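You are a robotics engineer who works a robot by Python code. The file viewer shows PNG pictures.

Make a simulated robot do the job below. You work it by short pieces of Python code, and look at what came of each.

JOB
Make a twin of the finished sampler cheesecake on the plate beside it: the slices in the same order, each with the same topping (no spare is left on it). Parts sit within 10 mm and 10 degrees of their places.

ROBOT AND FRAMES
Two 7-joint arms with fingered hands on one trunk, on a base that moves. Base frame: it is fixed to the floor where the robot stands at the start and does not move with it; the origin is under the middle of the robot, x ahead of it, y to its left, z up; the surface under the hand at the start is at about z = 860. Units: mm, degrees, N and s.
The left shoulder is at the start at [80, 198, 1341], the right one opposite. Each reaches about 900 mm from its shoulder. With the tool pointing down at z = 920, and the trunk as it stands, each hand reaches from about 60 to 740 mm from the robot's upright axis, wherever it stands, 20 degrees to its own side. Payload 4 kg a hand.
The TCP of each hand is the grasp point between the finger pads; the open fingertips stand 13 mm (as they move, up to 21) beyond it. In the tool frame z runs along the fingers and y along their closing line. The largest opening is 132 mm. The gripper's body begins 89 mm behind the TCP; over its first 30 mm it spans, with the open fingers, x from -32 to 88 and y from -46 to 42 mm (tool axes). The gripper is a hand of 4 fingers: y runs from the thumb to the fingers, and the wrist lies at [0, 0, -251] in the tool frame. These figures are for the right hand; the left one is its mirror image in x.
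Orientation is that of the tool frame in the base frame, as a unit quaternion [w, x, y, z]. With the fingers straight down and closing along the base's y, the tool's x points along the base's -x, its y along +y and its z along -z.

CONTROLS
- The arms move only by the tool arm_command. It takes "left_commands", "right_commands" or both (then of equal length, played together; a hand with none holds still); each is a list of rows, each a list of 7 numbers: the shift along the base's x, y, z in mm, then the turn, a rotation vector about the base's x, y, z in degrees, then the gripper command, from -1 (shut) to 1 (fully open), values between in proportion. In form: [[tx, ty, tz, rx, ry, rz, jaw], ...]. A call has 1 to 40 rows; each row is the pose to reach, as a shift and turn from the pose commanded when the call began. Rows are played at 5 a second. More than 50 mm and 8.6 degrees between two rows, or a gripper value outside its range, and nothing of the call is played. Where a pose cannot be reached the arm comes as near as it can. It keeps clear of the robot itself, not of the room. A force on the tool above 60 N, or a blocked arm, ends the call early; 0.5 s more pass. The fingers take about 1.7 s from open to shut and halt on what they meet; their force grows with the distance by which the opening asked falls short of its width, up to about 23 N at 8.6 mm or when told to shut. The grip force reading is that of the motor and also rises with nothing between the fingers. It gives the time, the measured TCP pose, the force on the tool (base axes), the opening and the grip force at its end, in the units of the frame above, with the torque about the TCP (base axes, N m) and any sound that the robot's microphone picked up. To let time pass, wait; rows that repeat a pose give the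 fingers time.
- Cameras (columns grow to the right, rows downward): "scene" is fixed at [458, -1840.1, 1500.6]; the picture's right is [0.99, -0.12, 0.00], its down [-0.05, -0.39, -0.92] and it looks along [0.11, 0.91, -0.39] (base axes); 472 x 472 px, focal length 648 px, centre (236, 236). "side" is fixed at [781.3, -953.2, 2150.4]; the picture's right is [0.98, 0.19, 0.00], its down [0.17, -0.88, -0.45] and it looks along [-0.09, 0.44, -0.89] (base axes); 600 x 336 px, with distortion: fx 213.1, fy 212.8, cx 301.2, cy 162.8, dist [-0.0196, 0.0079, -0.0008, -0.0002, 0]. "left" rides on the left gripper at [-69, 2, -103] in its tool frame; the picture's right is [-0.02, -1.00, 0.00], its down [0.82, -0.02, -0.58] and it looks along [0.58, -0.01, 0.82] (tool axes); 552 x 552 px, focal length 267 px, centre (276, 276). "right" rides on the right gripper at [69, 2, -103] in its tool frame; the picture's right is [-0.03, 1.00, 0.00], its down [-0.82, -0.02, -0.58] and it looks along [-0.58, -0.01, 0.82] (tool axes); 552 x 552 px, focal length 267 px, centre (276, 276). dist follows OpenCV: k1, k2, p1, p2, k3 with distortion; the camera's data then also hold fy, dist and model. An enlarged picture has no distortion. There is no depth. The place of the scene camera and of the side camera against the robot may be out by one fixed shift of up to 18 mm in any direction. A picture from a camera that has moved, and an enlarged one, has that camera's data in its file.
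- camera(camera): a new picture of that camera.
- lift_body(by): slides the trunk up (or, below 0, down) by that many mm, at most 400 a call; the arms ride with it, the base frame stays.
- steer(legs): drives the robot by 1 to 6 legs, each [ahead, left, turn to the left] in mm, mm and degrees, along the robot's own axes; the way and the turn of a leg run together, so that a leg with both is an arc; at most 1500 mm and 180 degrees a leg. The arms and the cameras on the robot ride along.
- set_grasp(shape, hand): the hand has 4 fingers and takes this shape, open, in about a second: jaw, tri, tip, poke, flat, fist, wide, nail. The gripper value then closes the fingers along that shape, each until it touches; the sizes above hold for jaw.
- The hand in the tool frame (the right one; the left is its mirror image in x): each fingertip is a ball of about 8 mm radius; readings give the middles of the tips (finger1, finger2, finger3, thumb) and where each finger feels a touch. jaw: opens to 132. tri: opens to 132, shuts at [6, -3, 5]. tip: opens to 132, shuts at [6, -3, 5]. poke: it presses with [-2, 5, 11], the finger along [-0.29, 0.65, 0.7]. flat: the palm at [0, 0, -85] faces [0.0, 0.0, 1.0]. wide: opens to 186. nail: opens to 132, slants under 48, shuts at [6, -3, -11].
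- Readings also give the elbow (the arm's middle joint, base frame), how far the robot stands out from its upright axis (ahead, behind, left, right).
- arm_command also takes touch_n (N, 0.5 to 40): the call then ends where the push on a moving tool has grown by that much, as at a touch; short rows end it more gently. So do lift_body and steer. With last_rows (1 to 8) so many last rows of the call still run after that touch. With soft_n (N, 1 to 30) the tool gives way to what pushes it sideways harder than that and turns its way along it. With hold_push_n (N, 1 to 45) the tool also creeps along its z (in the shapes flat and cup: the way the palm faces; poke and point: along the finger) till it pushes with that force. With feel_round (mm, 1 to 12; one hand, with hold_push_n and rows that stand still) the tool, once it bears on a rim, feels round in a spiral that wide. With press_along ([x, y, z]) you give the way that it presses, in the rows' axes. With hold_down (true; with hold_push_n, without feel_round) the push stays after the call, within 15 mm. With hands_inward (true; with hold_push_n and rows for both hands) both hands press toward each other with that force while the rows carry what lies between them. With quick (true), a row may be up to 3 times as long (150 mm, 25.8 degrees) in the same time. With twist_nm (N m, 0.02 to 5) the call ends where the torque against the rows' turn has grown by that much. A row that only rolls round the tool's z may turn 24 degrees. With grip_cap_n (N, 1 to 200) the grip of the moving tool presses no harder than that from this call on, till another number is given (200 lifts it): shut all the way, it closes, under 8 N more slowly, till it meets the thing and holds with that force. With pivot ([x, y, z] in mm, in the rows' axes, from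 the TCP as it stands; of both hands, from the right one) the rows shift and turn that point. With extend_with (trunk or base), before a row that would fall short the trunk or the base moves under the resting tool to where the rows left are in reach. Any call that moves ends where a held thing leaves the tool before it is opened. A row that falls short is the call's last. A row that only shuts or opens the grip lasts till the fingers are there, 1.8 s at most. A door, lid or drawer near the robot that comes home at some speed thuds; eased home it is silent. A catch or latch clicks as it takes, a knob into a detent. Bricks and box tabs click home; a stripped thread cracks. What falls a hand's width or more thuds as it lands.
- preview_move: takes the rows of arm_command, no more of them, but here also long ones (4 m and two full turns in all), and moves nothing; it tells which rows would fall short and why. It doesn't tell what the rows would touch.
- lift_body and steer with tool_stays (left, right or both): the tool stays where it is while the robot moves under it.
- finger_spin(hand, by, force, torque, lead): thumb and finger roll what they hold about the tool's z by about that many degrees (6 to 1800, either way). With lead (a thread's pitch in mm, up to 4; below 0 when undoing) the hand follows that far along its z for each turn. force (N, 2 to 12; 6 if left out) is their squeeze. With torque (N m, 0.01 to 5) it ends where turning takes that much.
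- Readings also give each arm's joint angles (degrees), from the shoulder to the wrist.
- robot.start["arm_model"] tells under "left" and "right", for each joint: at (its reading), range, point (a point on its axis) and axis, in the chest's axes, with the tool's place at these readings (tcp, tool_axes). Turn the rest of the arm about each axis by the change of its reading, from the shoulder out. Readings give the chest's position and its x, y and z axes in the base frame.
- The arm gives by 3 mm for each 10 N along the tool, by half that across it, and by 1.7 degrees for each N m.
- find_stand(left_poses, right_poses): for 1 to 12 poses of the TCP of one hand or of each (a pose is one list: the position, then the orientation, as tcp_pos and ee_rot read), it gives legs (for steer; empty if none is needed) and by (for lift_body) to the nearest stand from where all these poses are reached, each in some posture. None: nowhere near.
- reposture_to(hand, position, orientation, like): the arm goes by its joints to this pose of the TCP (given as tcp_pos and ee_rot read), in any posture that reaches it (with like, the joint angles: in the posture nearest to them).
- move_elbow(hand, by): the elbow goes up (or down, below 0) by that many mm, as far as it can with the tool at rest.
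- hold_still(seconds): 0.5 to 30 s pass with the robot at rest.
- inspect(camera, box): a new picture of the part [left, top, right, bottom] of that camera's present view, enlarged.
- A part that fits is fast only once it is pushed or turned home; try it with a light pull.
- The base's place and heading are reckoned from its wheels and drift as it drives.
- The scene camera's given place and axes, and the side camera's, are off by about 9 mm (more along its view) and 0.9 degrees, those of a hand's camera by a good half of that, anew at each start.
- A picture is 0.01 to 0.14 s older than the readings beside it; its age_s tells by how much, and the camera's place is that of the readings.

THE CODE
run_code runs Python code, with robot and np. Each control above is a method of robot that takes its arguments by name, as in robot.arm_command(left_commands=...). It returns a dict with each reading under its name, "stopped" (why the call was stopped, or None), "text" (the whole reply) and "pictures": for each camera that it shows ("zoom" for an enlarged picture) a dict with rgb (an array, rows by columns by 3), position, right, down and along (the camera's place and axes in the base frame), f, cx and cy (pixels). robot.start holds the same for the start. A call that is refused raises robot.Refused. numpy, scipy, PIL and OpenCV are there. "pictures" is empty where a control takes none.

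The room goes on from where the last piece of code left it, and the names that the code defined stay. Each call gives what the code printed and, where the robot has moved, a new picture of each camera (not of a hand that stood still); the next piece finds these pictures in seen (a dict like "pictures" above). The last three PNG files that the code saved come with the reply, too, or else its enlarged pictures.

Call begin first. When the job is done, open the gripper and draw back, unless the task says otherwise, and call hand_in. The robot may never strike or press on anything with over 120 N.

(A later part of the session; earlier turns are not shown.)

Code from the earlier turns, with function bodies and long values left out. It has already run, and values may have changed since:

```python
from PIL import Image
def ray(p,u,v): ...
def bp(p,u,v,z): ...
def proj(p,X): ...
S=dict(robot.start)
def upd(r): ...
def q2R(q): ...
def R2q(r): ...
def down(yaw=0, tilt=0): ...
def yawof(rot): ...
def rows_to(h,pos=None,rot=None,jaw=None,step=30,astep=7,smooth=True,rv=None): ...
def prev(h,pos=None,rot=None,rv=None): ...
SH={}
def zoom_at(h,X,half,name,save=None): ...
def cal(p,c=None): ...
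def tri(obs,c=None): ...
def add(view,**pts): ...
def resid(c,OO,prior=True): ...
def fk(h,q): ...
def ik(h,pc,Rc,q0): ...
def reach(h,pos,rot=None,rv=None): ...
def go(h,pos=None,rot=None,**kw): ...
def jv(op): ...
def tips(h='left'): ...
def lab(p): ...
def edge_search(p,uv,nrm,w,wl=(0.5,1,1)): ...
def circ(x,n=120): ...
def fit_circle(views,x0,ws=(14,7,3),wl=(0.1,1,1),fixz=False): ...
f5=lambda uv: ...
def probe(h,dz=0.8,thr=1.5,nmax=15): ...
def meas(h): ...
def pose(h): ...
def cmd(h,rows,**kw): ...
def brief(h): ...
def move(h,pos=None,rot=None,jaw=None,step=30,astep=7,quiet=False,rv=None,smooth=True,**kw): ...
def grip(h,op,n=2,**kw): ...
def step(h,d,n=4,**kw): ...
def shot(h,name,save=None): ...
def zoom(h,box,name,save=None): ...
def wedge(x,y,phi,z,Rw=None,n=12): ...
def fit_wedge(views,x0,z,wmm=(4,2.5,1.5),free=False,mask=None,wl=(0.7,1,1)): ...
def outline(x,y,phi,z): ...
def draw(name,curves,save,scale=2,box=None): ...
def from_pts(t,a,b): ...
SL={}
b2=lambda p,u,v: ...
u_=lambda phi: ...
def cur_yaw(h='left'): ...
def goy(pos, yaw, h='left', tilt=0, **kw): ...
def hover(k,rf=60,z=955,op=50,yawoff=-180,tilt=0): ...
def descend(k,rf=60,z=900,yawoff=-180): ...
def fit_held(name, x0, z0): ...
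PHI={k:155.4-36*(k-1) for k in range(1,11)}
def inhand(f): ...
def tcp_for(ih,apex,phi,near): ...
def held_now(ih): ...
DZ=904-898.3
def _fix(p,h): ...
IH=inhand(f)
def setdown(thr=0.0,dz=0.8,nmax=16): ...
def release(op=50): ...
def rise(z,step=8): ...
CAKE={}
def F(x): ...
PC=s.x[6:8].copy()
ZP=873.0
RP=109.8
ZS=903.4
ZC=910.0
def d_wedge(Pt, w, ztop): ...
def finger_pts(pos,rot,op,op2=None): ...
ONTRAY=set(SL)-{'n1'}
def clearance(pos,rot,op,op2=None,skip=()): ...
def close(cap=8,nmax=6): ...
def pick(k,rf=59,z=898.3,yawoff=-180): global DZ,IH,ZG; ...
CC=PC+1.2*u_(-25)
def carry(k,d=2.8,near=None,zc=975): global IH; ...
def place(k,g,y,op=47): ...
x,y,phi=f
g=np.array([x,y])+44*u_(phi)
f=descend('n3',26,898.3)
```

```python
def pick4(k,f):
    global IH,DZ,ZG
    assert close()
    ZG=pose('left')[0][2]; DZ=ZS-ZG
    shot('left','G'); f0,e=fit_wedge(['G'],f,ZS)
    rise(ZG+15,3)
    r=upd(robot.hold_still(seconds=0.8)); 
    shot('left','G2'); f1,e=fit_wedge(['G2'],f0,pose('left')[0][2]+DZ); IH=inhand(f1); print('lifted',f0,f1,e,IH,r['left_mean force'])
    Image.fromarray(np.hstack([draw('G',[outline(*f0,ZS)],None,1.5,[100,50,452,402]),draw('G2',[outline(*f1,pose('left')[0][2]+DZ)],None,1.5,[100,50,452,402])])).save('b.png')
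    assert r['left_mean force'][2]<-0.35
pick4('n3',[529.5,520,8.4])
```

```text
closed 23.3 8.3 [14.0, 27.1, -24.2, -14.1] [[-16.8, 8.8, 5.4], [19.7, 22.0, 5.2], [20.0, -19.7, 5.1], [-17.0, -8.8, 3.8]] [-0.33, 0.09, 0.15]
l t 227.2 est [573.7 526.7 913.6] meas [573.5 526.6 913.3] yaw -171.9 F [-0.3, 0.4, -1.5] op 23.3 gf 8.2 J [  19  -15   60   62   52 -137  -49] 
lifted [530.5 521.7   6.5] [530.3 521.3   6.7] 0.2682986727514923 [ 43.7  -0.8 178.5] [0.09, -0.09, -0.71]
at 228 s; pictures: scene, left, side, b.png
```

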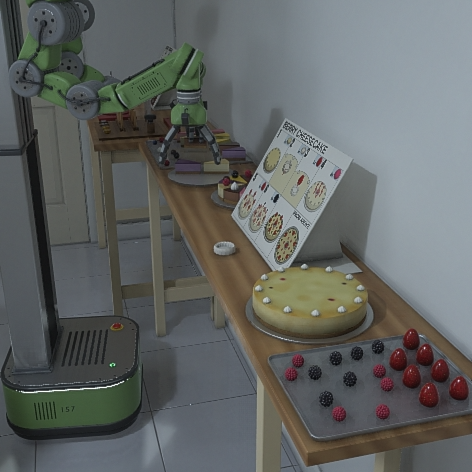

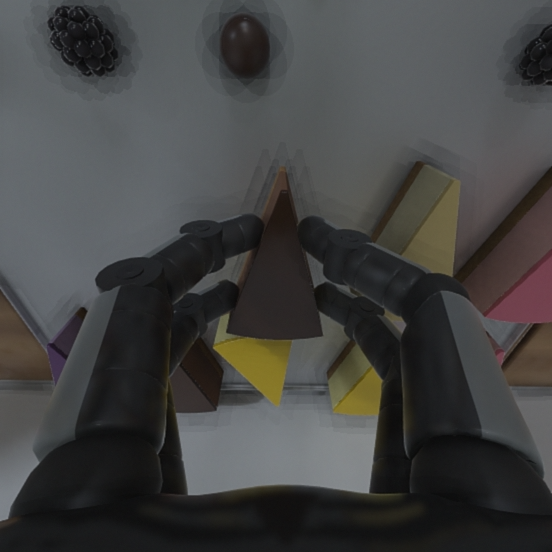

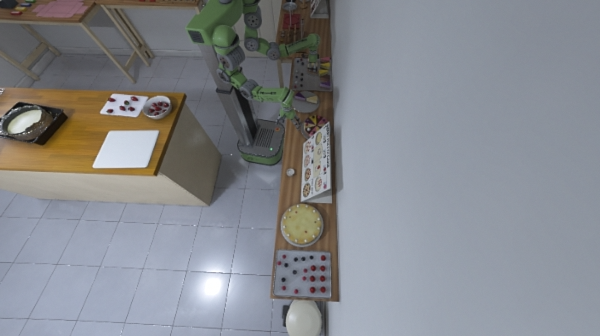

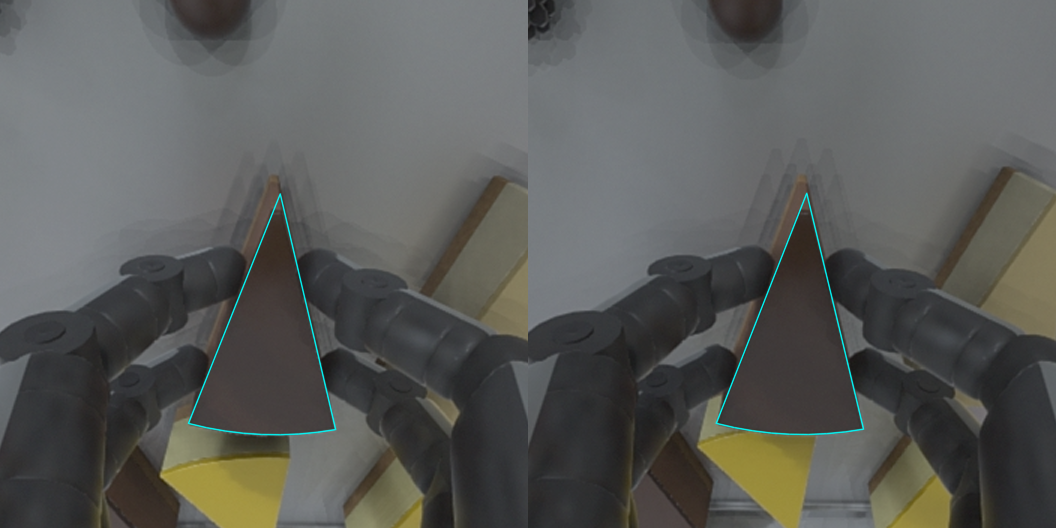

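```python
def stage(k,apex,phi=9,zc=955):
    rise(zc,10)
    g,y=tcp_for(IH,apex,phi,-171)
    print('clear',clearance([*g,ZG],down(y),48,skip=(k,)))
    goy([*g,zc],y,step=15,astep=5)
    goy([*g,ZG+12],y,step=8,quiet=True)
    goy([*g,ZG+2.2],y,step=3,touch_n=3.0)
    if S['stopped']: raise RuntimeError('touched')
    setdown(0.2,nmax=8)
    SL[k]=held_now(IH)
    release(48)
    rise(950,10)
STG=np.array([536,420.])
stage('n3',STG)
f=hover('n3',rf=59,z=950,op=48); SL['n3']=list(f)
x,y,phi=f; g=np.array([x,y])+77*u_(phi); print(clearance([*g,898.5],down(phi-180),48))
```

```text
l t 229.8 est [573.4 526.8 954.9] meas [572.9 526.9 954.5] yaw -171.9 F [0.1, -0.2, -0.7] op 23.3 gf 8.5 J [  19  -17   70   59   58 -145  -43] 
clear {}
l t 232.1 est [578.9 427.2 955. ] meas [578.3 427.3 955.1] yaw -169.6 F [-0.5, 0.0, -0.1] op 23.3 gf 7.9 J [   5  -24   76   58   56 -143  -28] 
l t 235.6 est [579.2 427.  901. ] meas [579.5 426.7 901.3] yaw -169.6 F [-0.7, -0.1, -1.1] op 23.1 gf 8.1 J [   5  -21   65   61   48 -132  -36] 
900.0:-0.9  899.3:-1.0  898.8:-1.0  897.7:-0.9  896.8:1.0  
jaw open 47.8 gf 0.1 [[-17.9, 31.7, 4.8], [18.2, 31.7, 4.8], [18.0, -31.8, 5.3], [-17.7, -31.7, 5.3]] {'left_touch': [[-17.2, 8.9, 4.7], [20.3, 22.0, 5.5], [20.2, -20.3, 4.2], [-16.7, -9.4, 5.5]]}
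l t 246.2 est [579.8 426.8 949.9] meas [580.6 427.  949.8] yaw -169.6 F [-0.7, -0.4, 0.1] op 47.8 gf 0.1 J [   5  -23   75   57   55 -142  -29] 
l t 247.4 est [612.  431.6 949.7] meas [611.1 431.8 949. ] yaw -171.0 F [0.4, -0.3, 0.2] op 47.8 gf 0.1 J [   5  -14   71   52   54 -140  -32] 
n3 was [536.3 419.6   8.9] now [537.2 419.6   8.9] 0.09937762112748816
{'n3': [4.2, 4.2, 7.1, 7.1]}
at 247 s; pictures: scene, left, side, a.png
```

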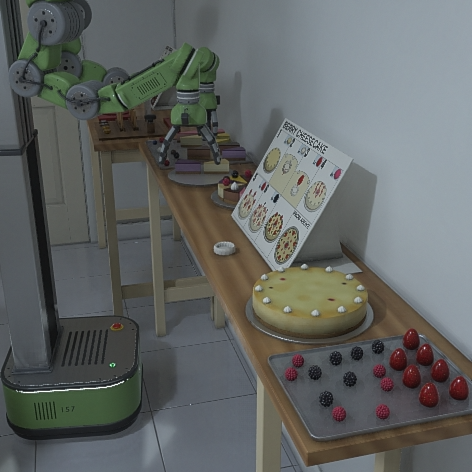

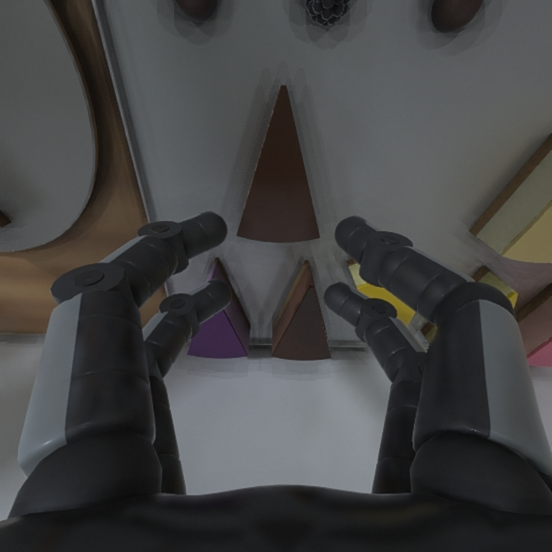

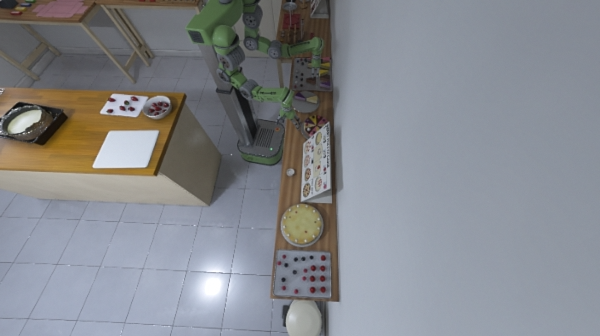

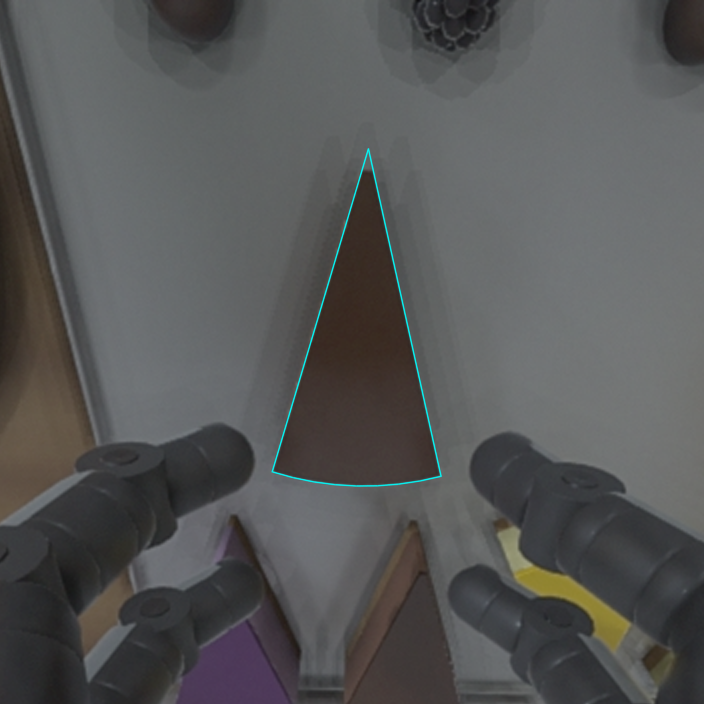

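```python
pick('n3')
g,y=carry(3)
place(3,g,y)
```

```text
l t 250.0 est [613.3 431.7 897.8] meas [613.4 432.2 896.6] yaw -171.0 F [0.3, 0.1, 0.2] op 47.8 gf 0.0 J [   5  -11   61   54   48 -131  -38] 
n3 was [537.2 419.6   8.9] now [536.3 420.    8.9] 0.27848496089125796
closed 23.3 8.4 [23.5, 5.2, -6.2, -26.7] [[-15.9, 18.8, 5.1], None, None, [-16.7, -20.4, 5.3]] [-0.3, 0.09, 0.02]
l t 257.0 est [613.4 432.  912.6] meas [613.4 432.  913.3] yaw -170.9 F [0.2, -0.5, -1.5] op 23.3 gf 8.3 J [   5  -12   64   54   50 -134  -36] 
lifted [536.8 420.4   8.9] [537.  420.3   9.1] 0.15488207925398567 [ 77.2  -0.5 180. ] [-0.21, 0.02, -0.94]
l t 259.7 est [613.6 431.9 975.1] meas [614.3 431.8 975.3] yaw -170.9 F [-0.3, 0.2, -1.0] op 23.3 gf 8.0 J [   5  -14   77   49   58 -145  -28] 
l t 264.3 est [589.5 280.8 975.4] meas [590.1 280.6 976.3] yaw -96.6 F [-0.9, 0.9, -0.9] op 23.5 gf 8.5 J [ -16  -21   92   36   52 -137   61] 
inhand [ 77.2  -0.5 180. ] [ 76.9  -0.3 180.2] 0.1461799128789502
  1 [577.9 202.1 155. ] (array([579.1, 202. , 155.2]), 0.13004345736878126)
  5 [583.2 202.3  11.2] (array([582.9, 201.9,  11.3]), 0.32251310000677236)
clear {}
l t 269.6 est [589.3 280.5 906.8] meas [589.4 280.4 907.2] yaw -96.7 F [0.5, 1.2, -0.2] op 23.7 gf 8.2 J [ -16  -20   79   43   46 -128   55] 
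906.1:-0.7  905.4:0.7  
jaw open 47.9 gf 0.0 [[-17.7, 31.0, 4.5], [17.3, 31.9, 5.7], [18.1, -31.8, 5.2], [-18.4, -32.5, 5.7]] {'left_touch': [[-17.2, 17.9, 4.8], None, None, [-16.3, -21.3, 5.0]]}
released [579.3 205.6  83.4] 0.20075738615899108
l t 276.5 est [589.1 280.6 960.2] meas [588.6 280.9 960.6] yaw -96.7 F [-0.4, -0.2, -0.6] op 47.9 gf 0.1 J [ -16  -21   89   39   51 -136   61] 
3 [579.2 205.1  83.4] 0.17793671000003153
at 277 s; pictures: scene, left, side, a.png
```

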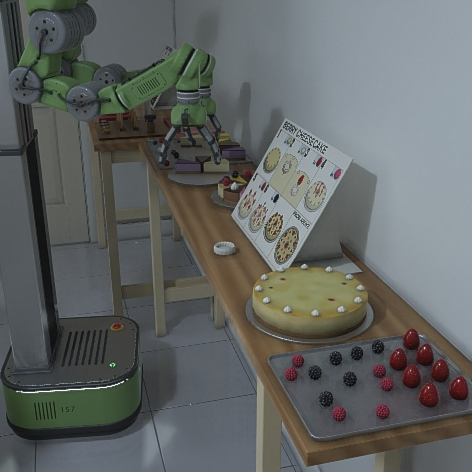

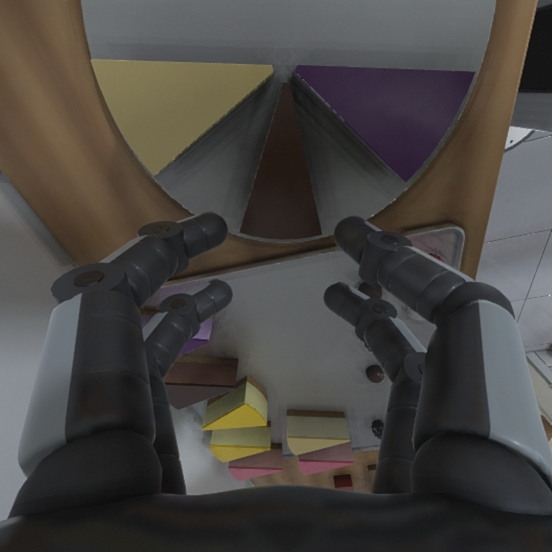

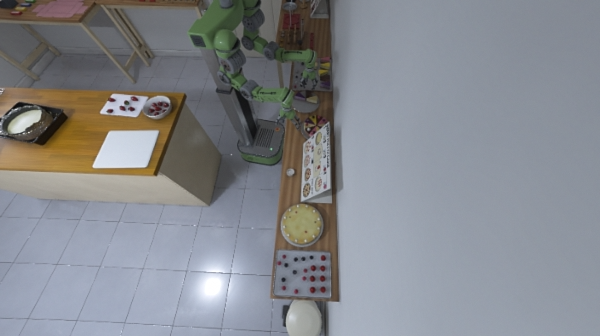

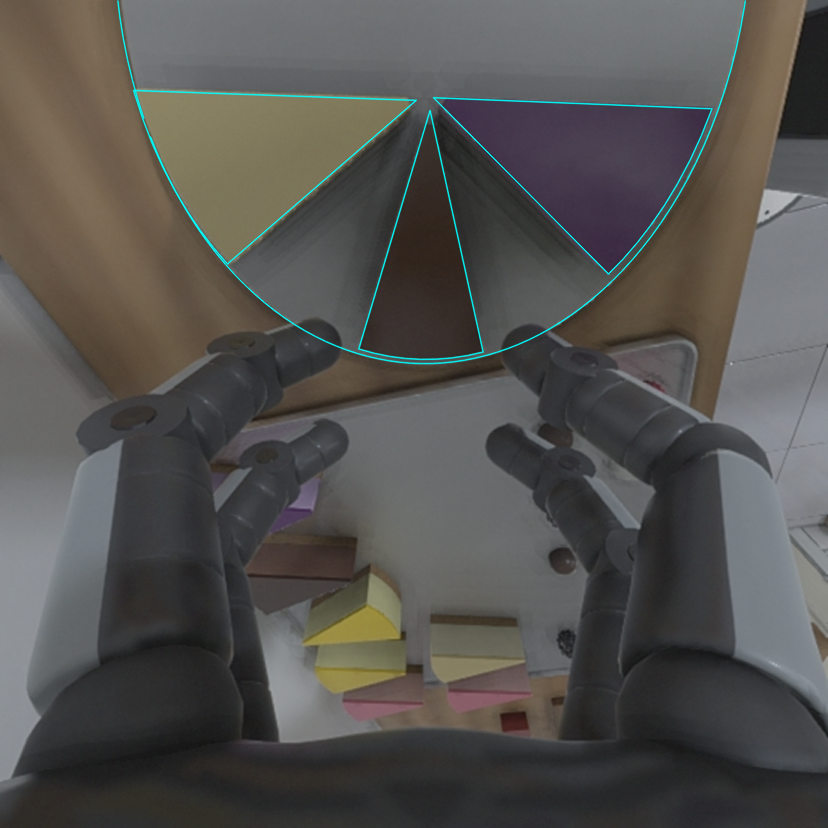

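```python
rise(975,15)
f=hover('f3',rf=59,z=955,op=47,yawoff=0); SL['f3']=list(f)
for k in('f2','f4','f1','n4'): print(k,np.array(SL[k]),fit_wedge(['H'],SL[k],ZS))
x,y,phi=f; g=np.array([x,y])+77*u_(phi); print(clearance([*g,898.5],down(phi),47))
```

```text
l t 277.2 est [588.9 280.7 975.2] meas [588.4 280.8 975.8] yaw -96.7 F [-0.9, 0.8, 0.3] op 47.9 gf 0.0 J [ -16  -20   90   39   55 -141   64] 
l t 280.4 est [639.8 519.8 975.3] meas [639.6 519.6 975.3] yaw -158.1 F [0.2, 0.2, 0.2] op 47.9 gf 0.0 J [  16    0   66   47   61 -149  -23] 
l t 281.1 est [640.  520.  954.9] meas [640.4 520.2 954.5] yaw -158.0 F [-0.7, -1.3, -0.9] op 47.9 gf 0.0 J [  16    0   61   50   58 -145  -26] 
f3 was [ 711.2  548.7 -158.1] now [ 710.7  550.1 -158.3] 0.1636854798391837
f2 [646.8 460.9   8.9] (array([647. , 458.7,  12.5]), 0.20794969827994642)
f4 [622.8 606.6   8.7] (array([624.6, 610. ,   6.8]), 0.15576639385259905)
f1 [658.2 388.6   8.8] (array([659.2, 389.9,   8.9]), 0.14357418027938146)
n4 [517.6 590.5   8.9] (array([518.5, 592.8,   8.8]), 0.07570364444810207)
{'f2': [11.9, 82.7, 8.0, 79.4], 'f3': [6.9, 6.9, 3.7, 3.7]}
at 281 s; pictures: scene, left, side, a.png
```

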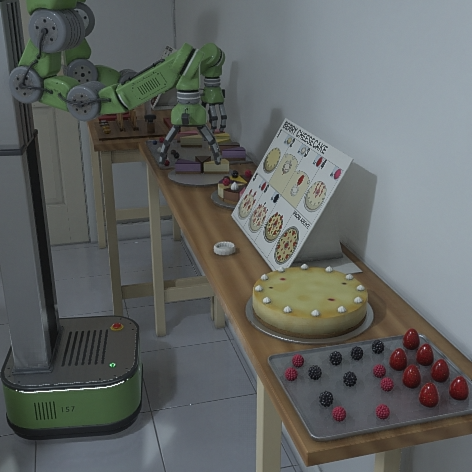

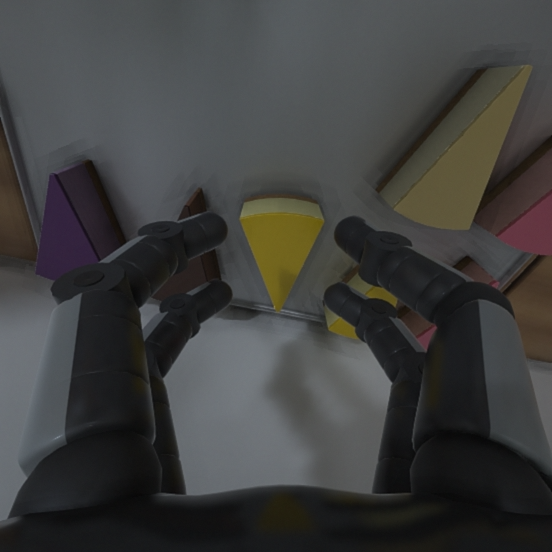

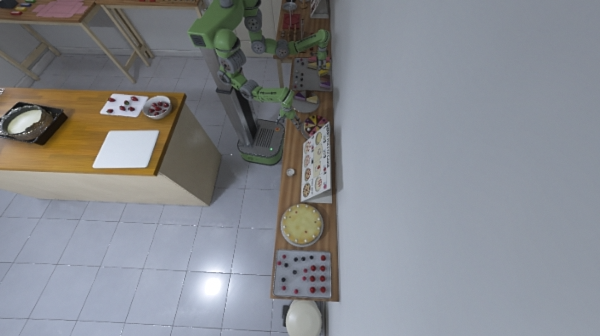

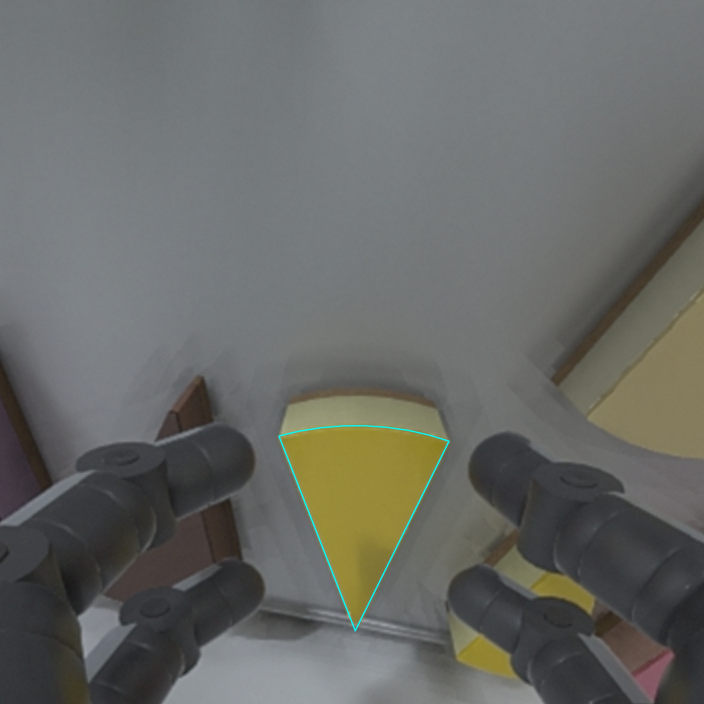

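```python
pick('f3',yawoff=0)
draw('G2',[outline(*held_now(IH),pose('left')[0][2]+DZ)],'b.png',2,[150,150,410,450]);
```

```text
l t 284.0 est [639.1 521.4 898. ] meas [639.2 521.  897.4] yaw -158.3 F [-0.7, -0.5, -0.1] op 47.9 gf 0.0 J [  16    2   51   53   50 -134  -35] 
f3 was [ 710.7  550.1 -158.3] now [ 710.2  550.1 -158.1] 0.13575343363193643
closed 9.9 8.2 [4.7, 24.5, -26.2, -6.1] [None, [17.6, 19.0, 5.0], [17.3, -20.9, 5.4], None] [0.05, 0.01, -1.02]
l t 292.5 est [638.7 521.7 912.2] meas [637.8 522.5 910.7] yaw -158.4 F [0.5, -0.2, -1.4] op 9.9 gf 7.8 J [  16    1   54   53   52 -137  -33] 
lifted [ 711.   550.8 -158. ] [ 710.9  551.9 -157.5] 0.2464158175521231 [-78.2  -1.5   0.9] [-0.01, -0.05, -0.98]
at 294 s; pictures: scene, left, side, a.png, b.png
```

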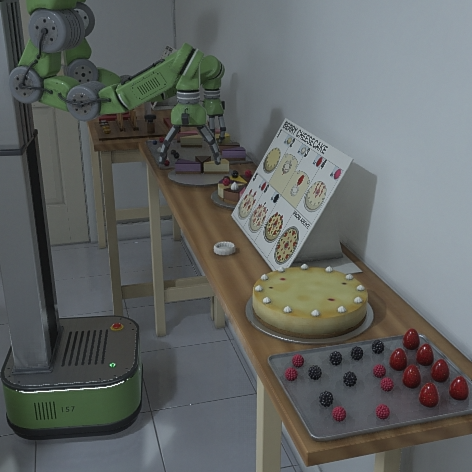

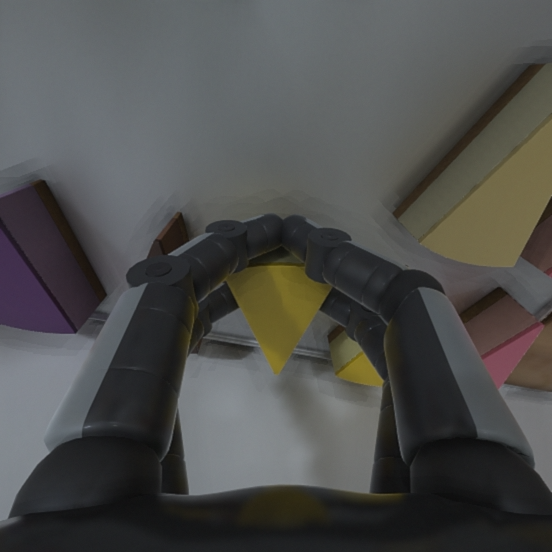

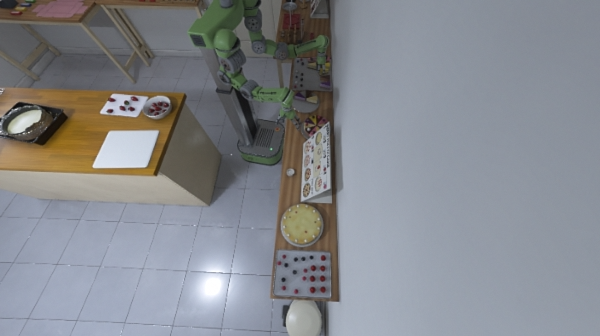

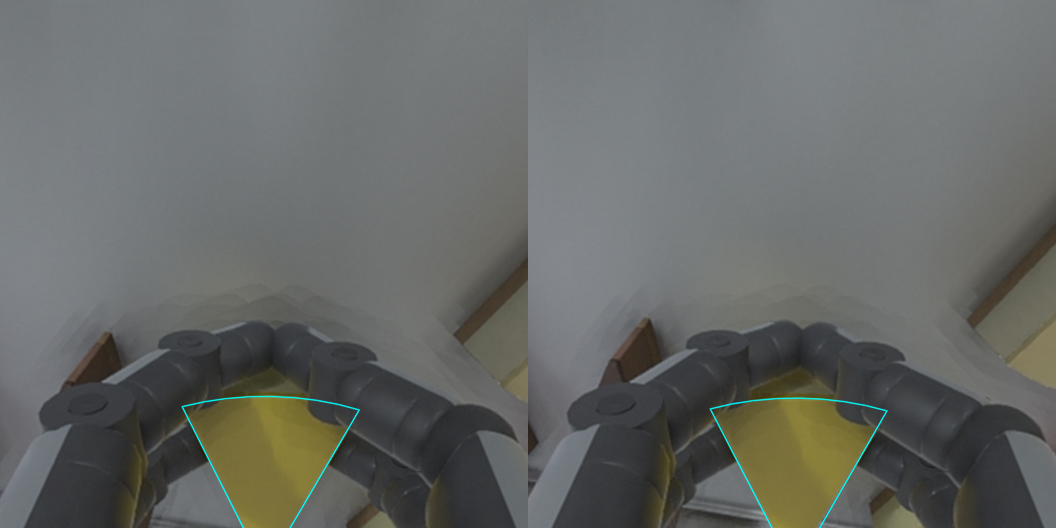

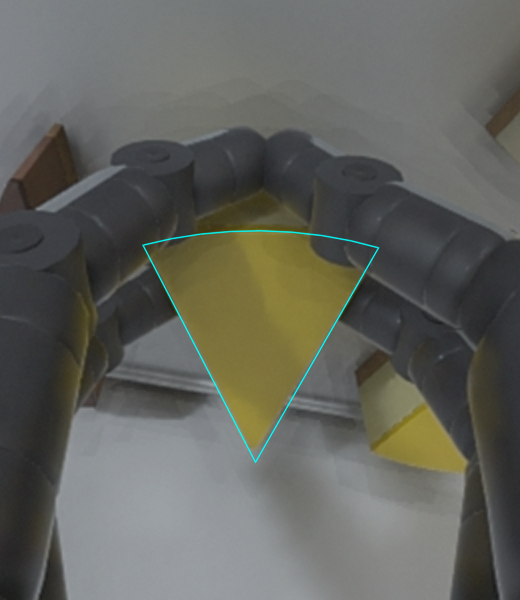

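```python
IH=np.array([-77.8,-0.9,0.5])
g,y=carry(7,near=-60.6)
place(7,g,y)
```

```text
l t 297.4 est [639.  521.8 974.9] meas [639.6 522.  974.8] yaw -158.4 F [0.7, -0.6, -1.0] op 9.9 gf 8.2 J [  16    0   67   46   60 -148  -24] 
l t 304.5 est [619.3 131.  975.2] meas [619.4 130.2 975.7] yaw -61.0 F [-0.1, 0.8, -1.1] op 9.9 gf 7.9 J [ -32    9   79   13   44 -126  106] 
inhand [-77.8  -0.9   0.5] [-78.4  -1.3   0.6] 0.2302844507055197
  1 [577.9 202.1 155. ] (array([579. , 199.1, 154.2]), 0.19718980057497862)
  5 [583.2 202.3  11.2] (array([582.3, 202.1,  10.8]), 0.10957350716583453)
  3 [579.2 205.1  83.4] (array([581.2, 202.3,  83.4]), 0.268645939833735)
clear {}
l t 310.5 est [619.9 130.9 907.1] meas [619.9 130.8 907.3] yaw -61.2 F [-0.9, 0.1, -1.0] op 9.9 gf 7.7 J [ -32    7   70   17   38 -116   99] 
906.5:-0.7  906.0:-0.9  905.1:-0.8  904.3:1.0  
jaw open 46.1 gf 0.0 [[-18.2, 31.0, 5.2], [17.3, 29.3, 4.7], [18.5, -30.4, 5.5], [-18.6, -30.8, 4.8]] {'left_touch': [None, [16.4, 19.6, 5.8], [17.5, -20.2, 5.9], None]}
released [582.6 197.2 -60.8] 0.35281355866401254
l t 320.8 est [619.6 130.8 959.9] meas [620.2 130.5 959.7] yaw -61.3 F [0.0, -0.6, 1.6] op 47.2 gf 0.1 J [ -32    8   76   16   44 -124  104] 
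7 [582.8 197.2 -60.9] 0.3440999416677986
at 321 s; pictures: scene, left, side, a.png
```

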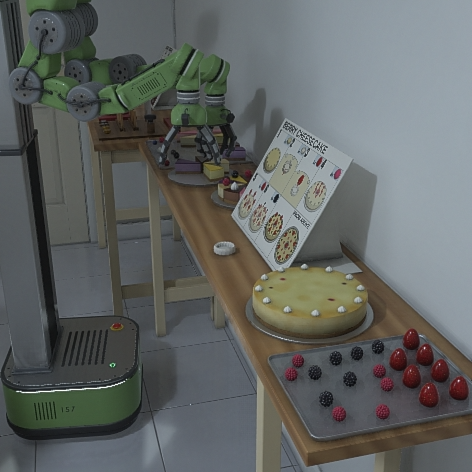

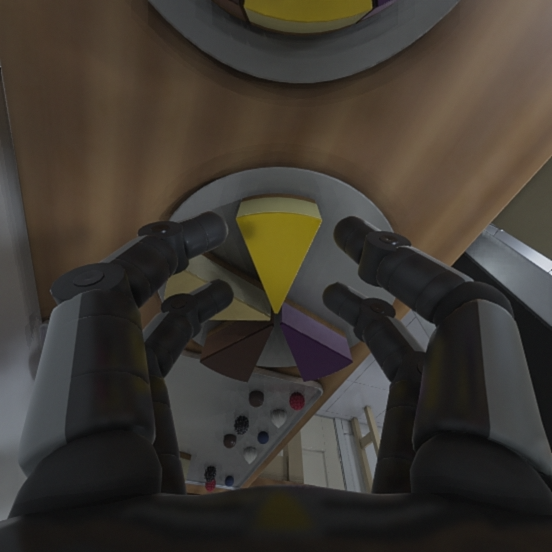

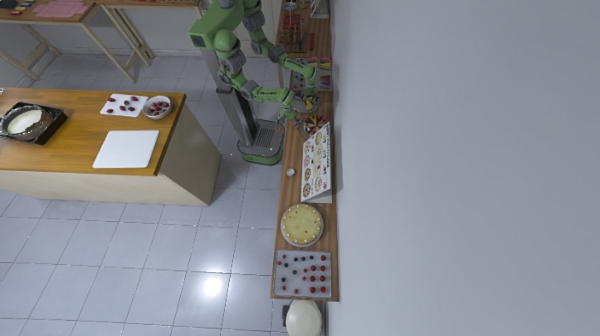

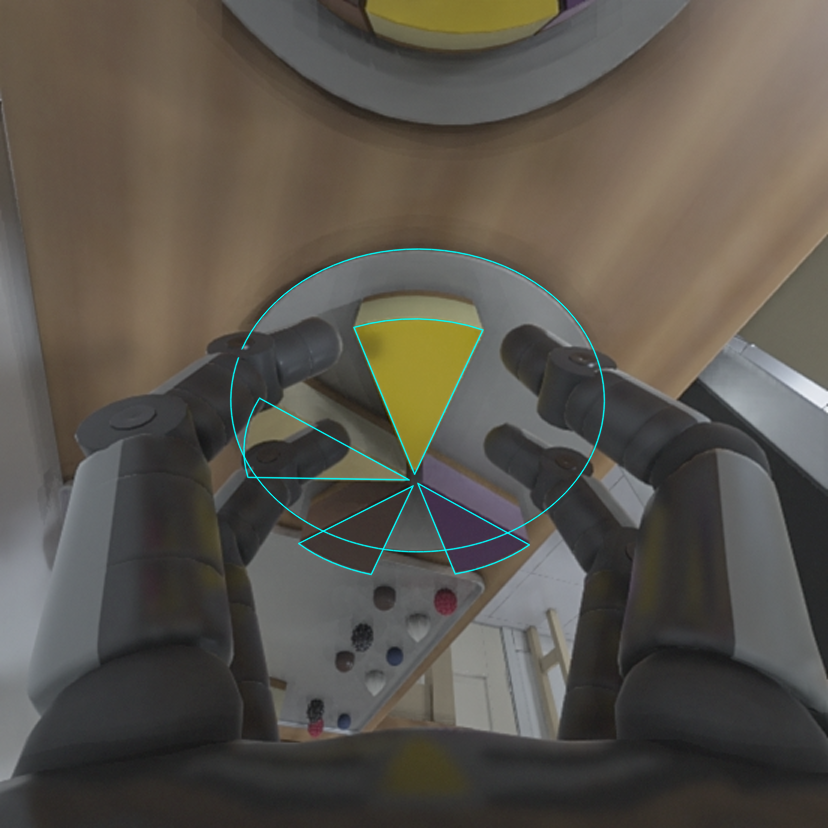

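```python
rise(975,15)
goy([640,440,975],-171)
f=hover('f2',rf=26,op=48); SL['f2']=list(f)
for k in('f4','f1'): print(k,np.array(SL[k]),fit_wedge(['H'],SL[k],ZS))
x,y,phi=f; g=np.array([x,y])+44*u_(phi); print(clearance([*g,898.5],down(phi-180),48))
p=cal(SH['H']); draw('H',[outline(*SL[k],ZS) for k in ONTRAY],'a.png',1.5);
```

```text
l t 321.9 est [619.9 131.  974.8] meas [620.6 131.5 974.2] yaw -61.3 F [0.3, 0.8, -0.1] op 47.2 gf 0.0 J [ -32    9   79   14   45 -127  105] 
l t 326.7 est [640.2 439.9 975.4] meas [640.6 439.7 976.2] yaw -170.9 F [0.5, -0.4, 0.2] op 47.3 gf 0.0 J [   6   -5   72   45   61 -149  -26] 
l t 327.8 est [690.6 467.8 975.4] meas [691.1 468.  975.4] yaw -171.1 F [-0.7, -0.4, -0.3] op 47.6 gf 0.1 J [   8   12   60   39   56 -143  -33] 
l t 328.4 est [690.3 467.7 955.2] meas [690.2 467.9 955.6] yaw -171.0 F [0.0, 0.4, 0.4] op 47.4 gf 0.1 J [   8   11   56   41   54 -139  -36] 
f2 was [646.8 460.9   8.9] now [648.  462.8   8.6] 0.15858451856422787
f4 [622.8 606.6   8.7] (array([622.7, 607.1,   8.5]), 0.14950695395477934)
f1 [658.2 388.6   8.8] (array([659.4, 390. ,   8.4]), 0.14843288112429615)
{'f2': [14.4, 14.4, 3.3, 3.3], 'f1': [15.2, 85.1, 5.3, 74.2]}
at 328 s; pictures: scene, left, side, a.png
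```

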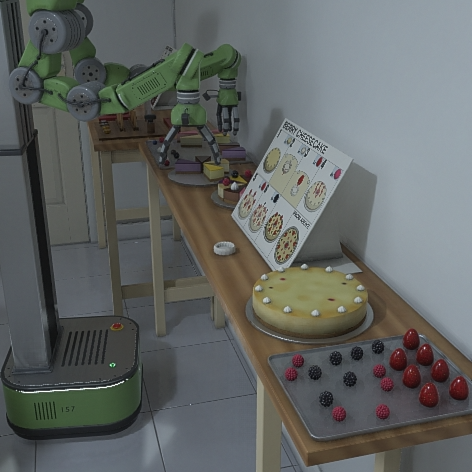

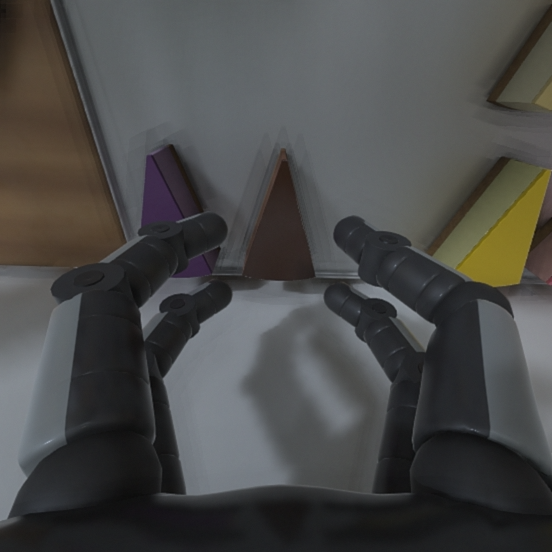

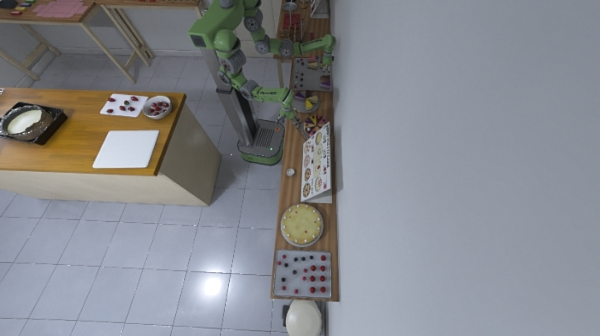

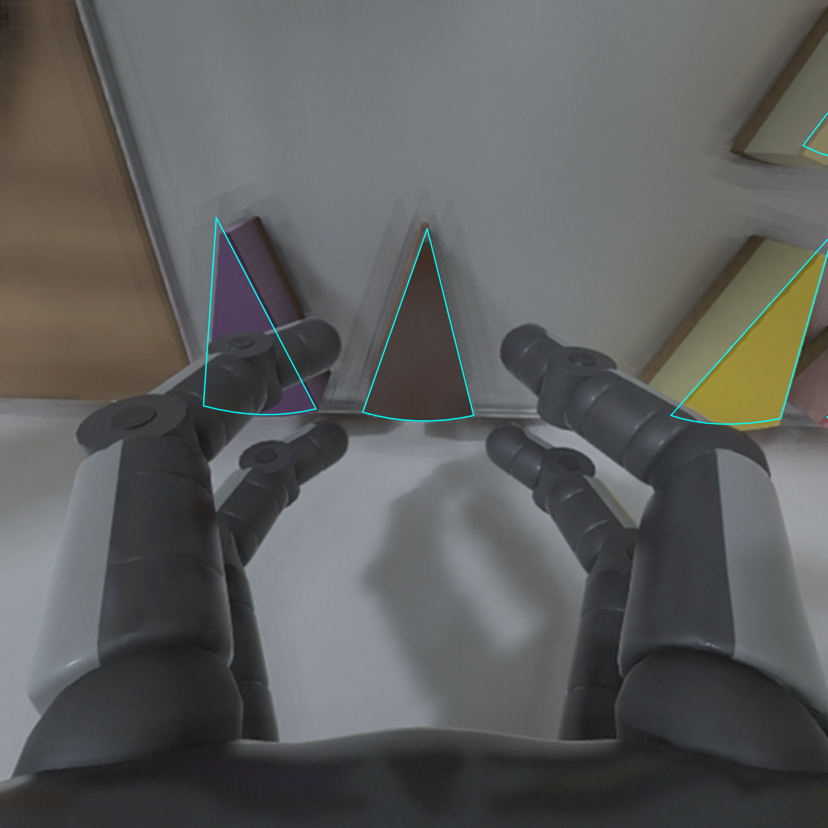

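```python
f=descend('f2',26,898.3); assert not S['stopped']
pick4('f2',SL['f2'])
STG=np.array([540,450.])
stage('f2',STG)
f=hover('f2',rf=59,z=950,op=48); SL['f2']=list(f)
x,y,phi=f; g=np.array([x,y])+77*u_(phi); print(clearance([*g,898.5],down(phi-180),48))
pick('f2')
g,y=tcp_for(IH,CC+2.8*u_(PHI[9]),PHI[9],-312)
reach('left',[*g,905],down(y))
```

```text
l t 331.8 est [691.5 469.3 898.4] meas [691.3 468.9 898.5] yaw -171.4 F [-0.6, -0.4, 0.3] op 47.4 gf 0.1 J [   9   12   46   44   46 -128  -44] 
f2 was [648.  462.8   8.6] now [646.4 463.8   8.4] 0.2978845121856184
closed 22.2 7.8 [14.8, 25.9, -26.4, -13.3] [[-16.4, 9.4, 4.9], [20.2, 21.5, 5.0], [19.7, -21.1, 5.0], [-17.5, -7.8, 4.0]] [0.05, 0.18, -0.02]
l t 335.8 est [691.6 468.9 912.9] meas [691.8 468.4 912. ] yaw -171.4 F [0.5, 0.3, -0.4] op 17.1 gf 7.7 J [   8   12   49   43   48 -131  -42] 
lifted [648.4 461.7   9.3] [656.5 464.2   7.1] 0.17002835952347678 [ 35.3  -0.5 178.5] [0.0, -0.09, -0.98]
l t 338.4 est [691.4 469.4 955.1] meas [691.1 470.5 955.5] yaw -171.4 F [0.7, 0.6, -1.2] op 17.1 gf 8.7 J [   9   11   56   40   53 -139  -37] 
clear {}
l t 340.9 est [574.3 455.7 954.9] meas [573.2 455.2 954.8] yaw -169.6 F [1.3, -0.1, -0.6] op 16.7 gf 8.1 J [   9  -24   78   58   61 -149  -28] 
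l t 344.4 est [575.2 455.6 900.8] meas [576.1 455.  901.6] yaw -169.5 F [0.3, -0.1, 2.0] op 16.4 gf 7.7 J [   9  -21   67   63   52 -138  -36] 
900.6:2.3  
jaw open 48.4 gf 0.0 [[-17.9, 31.9, 5.2], [18.3, 32.0, 4.9], [17.6, -31.8, 4.8], [-17.5, -32.4, 5.1]] {'left_touch': [[-16.1, 1.6, 3.8], [19.8, 14.8, 3.1], [20.4, -14.5, 2.8], [-17.6, -2.3, 4.6]]}
l t 350.3 est [574.6 455.8 949.7] meas [573.9 456.9 949.1] yaw -169.4 F [0.6, 0.5, -0.5] op 48.4 gf 0.2 J [   9  -24   78   58   60 -147  -29] 
l t 351.5 est [616.5 461.3 949.9] meas [617.2 460.8 949.7] yaw -170.9 F [-0.3, 0.2, -0.8] op 48.4 gf 0.0 J [   9  -11   72   49   58 -145  -32] 
f2 was [540.1 449.3   9.1] now [544.6 448.   10.1] 0.19132517059010323
{'f2': [4.2, 4.2, 7.1, 7.1]}
l t 354.3 est [620.7 462.  897.9] meas [621.5 463.  897.1] yaw -169.9 F [0.8, 0.6, 0.4] op 48.4 gf 0.1 J [   9   -8   59   56   51 -136  -38] 
f2 was [544.6 448.   10.1] now [544.9 447.2  10.5] 0.10358255898833052
closed 20.9 5.1 [24.3, 4.6, -7.3, -24.3] [[-17.0, 18.6, 5.0], None, None, [-16.6, -19.3, 5.2]] [0.09, 0.44, -0.13]
Traceback (most recent call last):
  File "code44", line 8, in <module>
    pick('f2')
    ~~~~^^^^^^
  File "code34", line 13, in pick
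    assert close()
           ~~~~~^^
AssertionError
at 360 s; pictures: scene, left, side, b.png, a.png
```

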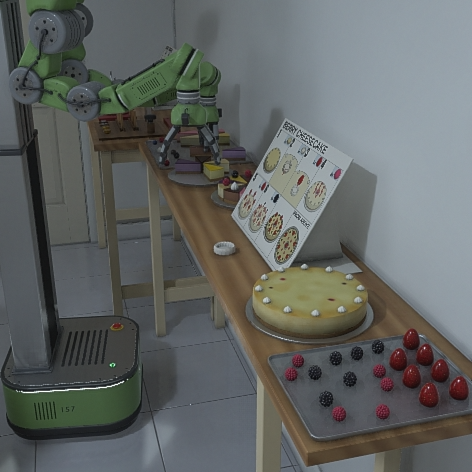

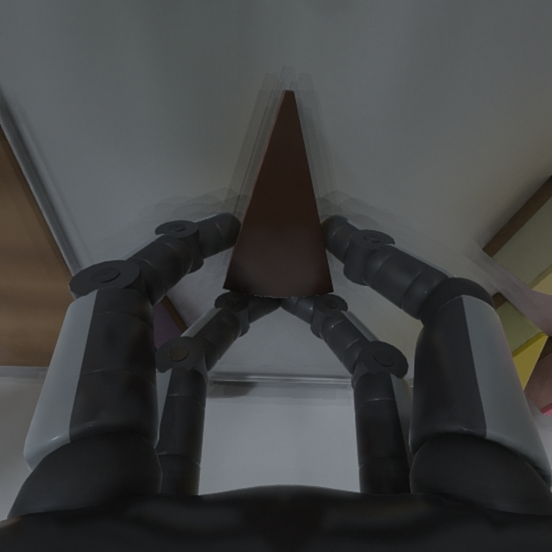

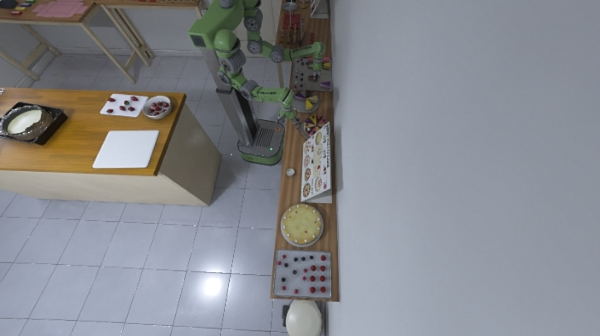

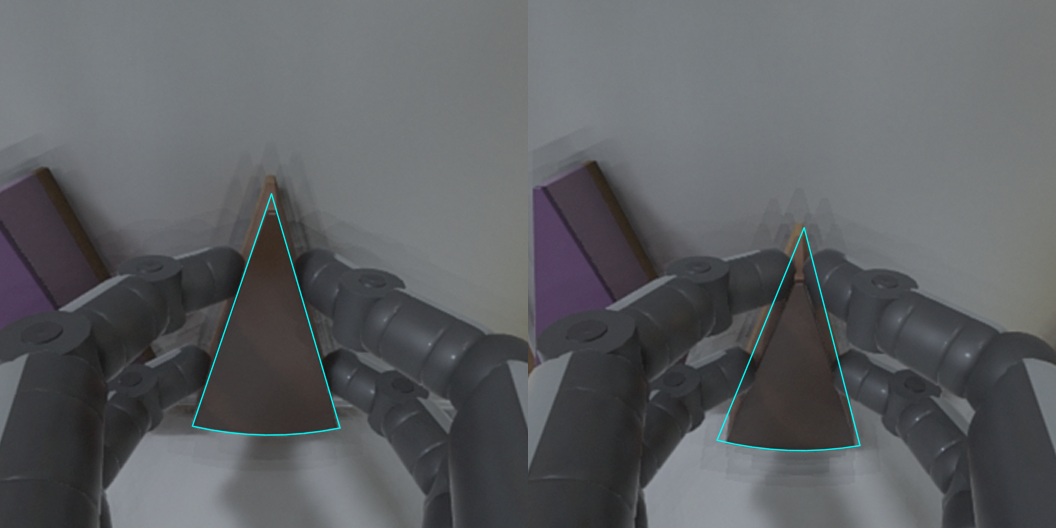

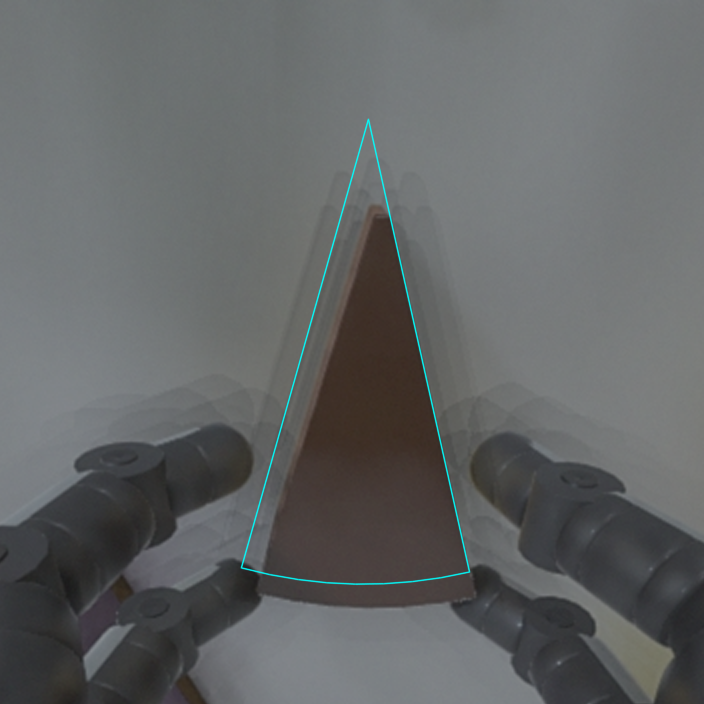

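```python
release(52)
rise(950,6)
shot('left','H')
def fit_wide(name,x0,z,span=20,lat=8,da=6):
    # coarse search on edge strength, then the fine fit
    p=cal(SH[name]); L=lab(SH[name]); best=[]
    c,s_=np.cos(np.radians(x0[2])),np.sin(np.radians(x0[2]))
    for a in np.arange(-da,da+.1,2):
        for i in np.arange(-span,span+.1,1.5):
            for j in np.arange(-lat,lat+.1,1):
                x=[x0[0]+c*i-s_*j,x0[1]+s_*i+c*j,x0[2]+a]; X,T=wedge(*x,z); N=np.c_[T[:,1],-T[:,0],T[:,2]]*0.9
                u1=proj(p,X+N); u2=proj(p,X-N); ii=lambda u:L[np.clip(u[:,1].astype(int),0,L.shape[0]-1),np.clip(u[:,0].astype(int),0,L.shape[1]-1)]
                best.append((np.minimum(np.linalg.norm(ii(u1)-ii(u2),axis=1),10).mean(),x))
    best.sort(key=lambda t:-t[0])
    return fit_wedge([name],best[0][1],z,wmm=(2,1.5))
f,e=fit_wide('H',SL['f2'],ZS); print(f,e)
draw('H',[outline(*f,ZS)],'a.png',2,[100,0,452,352]);
zoom_at('right',[600,455,890],40,'o1','b.png');
```

```text
jaw open 51.8 gf 0.0 [[-17.7, 34.3, 5.1], [17.9, 34.3, 5.3], [18.0, -34.4, 4.8], [-18.7, -34.0, 4.9]] {'left_touch': [[-17.0, 18.6, 5.0], None, None, [-16.6, -19.3, 5.2]]}
l t 366.0 est [621.  462.6 950.5] meas [620.6 462.7 951.7] yaw -170.0 F [-0.6, 0.6, 0.5] op 51.8 gf 0.1 J [   9  -10   70   51   58 -145  -31] 
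[547.2 449.8   9.4] 0.25058444780603567
at 366 s; pictures: scene, left, side, a.png, b.png
```

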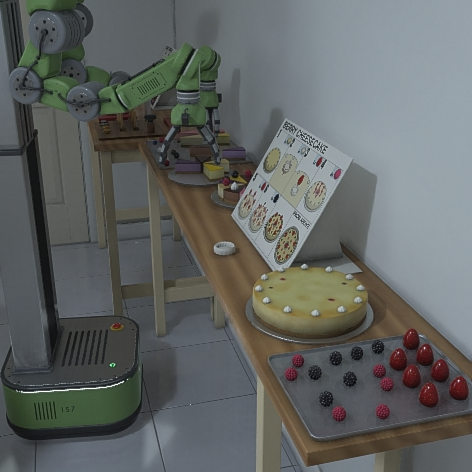

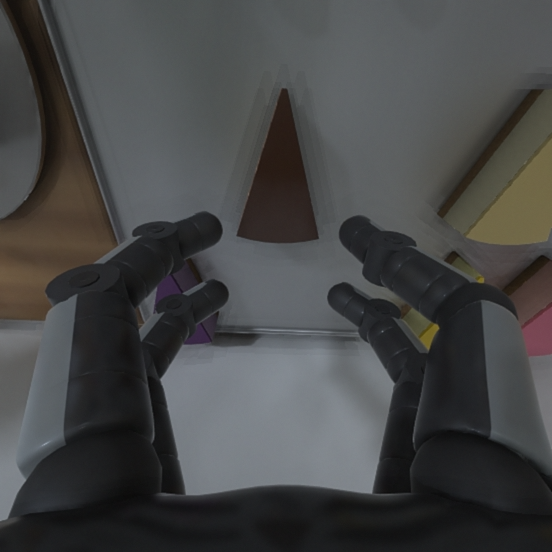

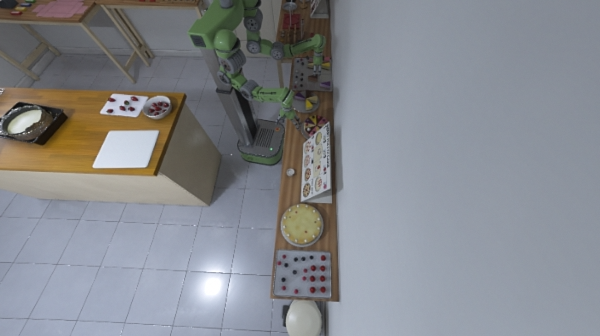

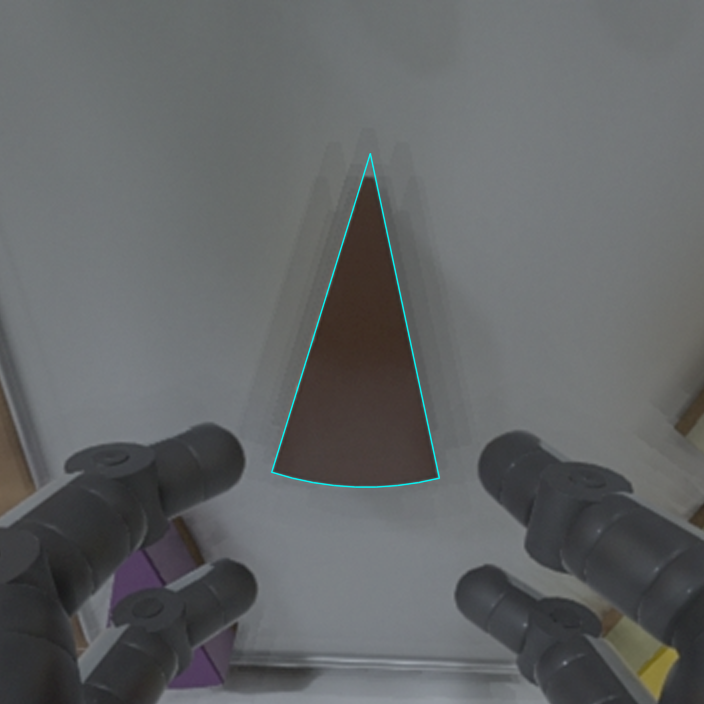

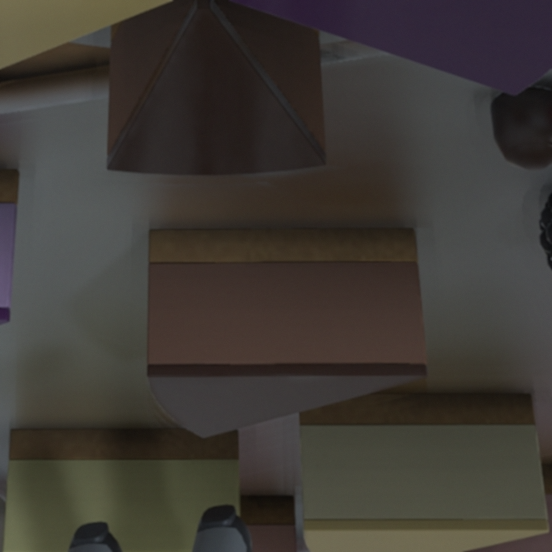

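```python
SL['f2']=list(f); grip('left',48)
pick('f2')
g,y=tcp_for(IH,CC+2.8*u_(PHI[9]),PHI[9],-312)
reach('left',[*g,975],down(y)); reach('left',[*g,905],down(y))
```

```text
l t 369.7 est [623.1 462.5 898.1] meas [622.8 462.6 897.7] yaw -170.5 F [0.6, 0.1, -0.7] op 47.3 gf 0.0 J [   9   -7   59   54   50 -135  -39] 
f2 was [547.2 449.8   9.4] now [547.  450.1   9.3] 0.13581609703896966
closed 21.2 8.3 [24.8, 2.9, -7.5, -24.7] [[-17.2, 20.0, 5.9], None, None, [-17.0, -18.4, 5.3]] [-0.06, -0.06, 0.08]
l t 376.8 est [623.3 462.2 913.3] meas [624.3 461.4 914.3] yaw -170.5 F [-0.2, 0.0, -0.8] op 21.3 gf 8.3 J [   9   -8   62   53   53 -138  -37] 
lifted [547.9 450.    9.1] [548.3 449.6   9.2] 0.12913703140411065 [ 76.1   0.  179.8] [-0.12, -0.31, -0.85]
[526.4 143.2 975. ] every row is in reach
[526.4 143.2 905. ] every row is in reach
at 378 s; pictures: scene, left, side, a.png
```

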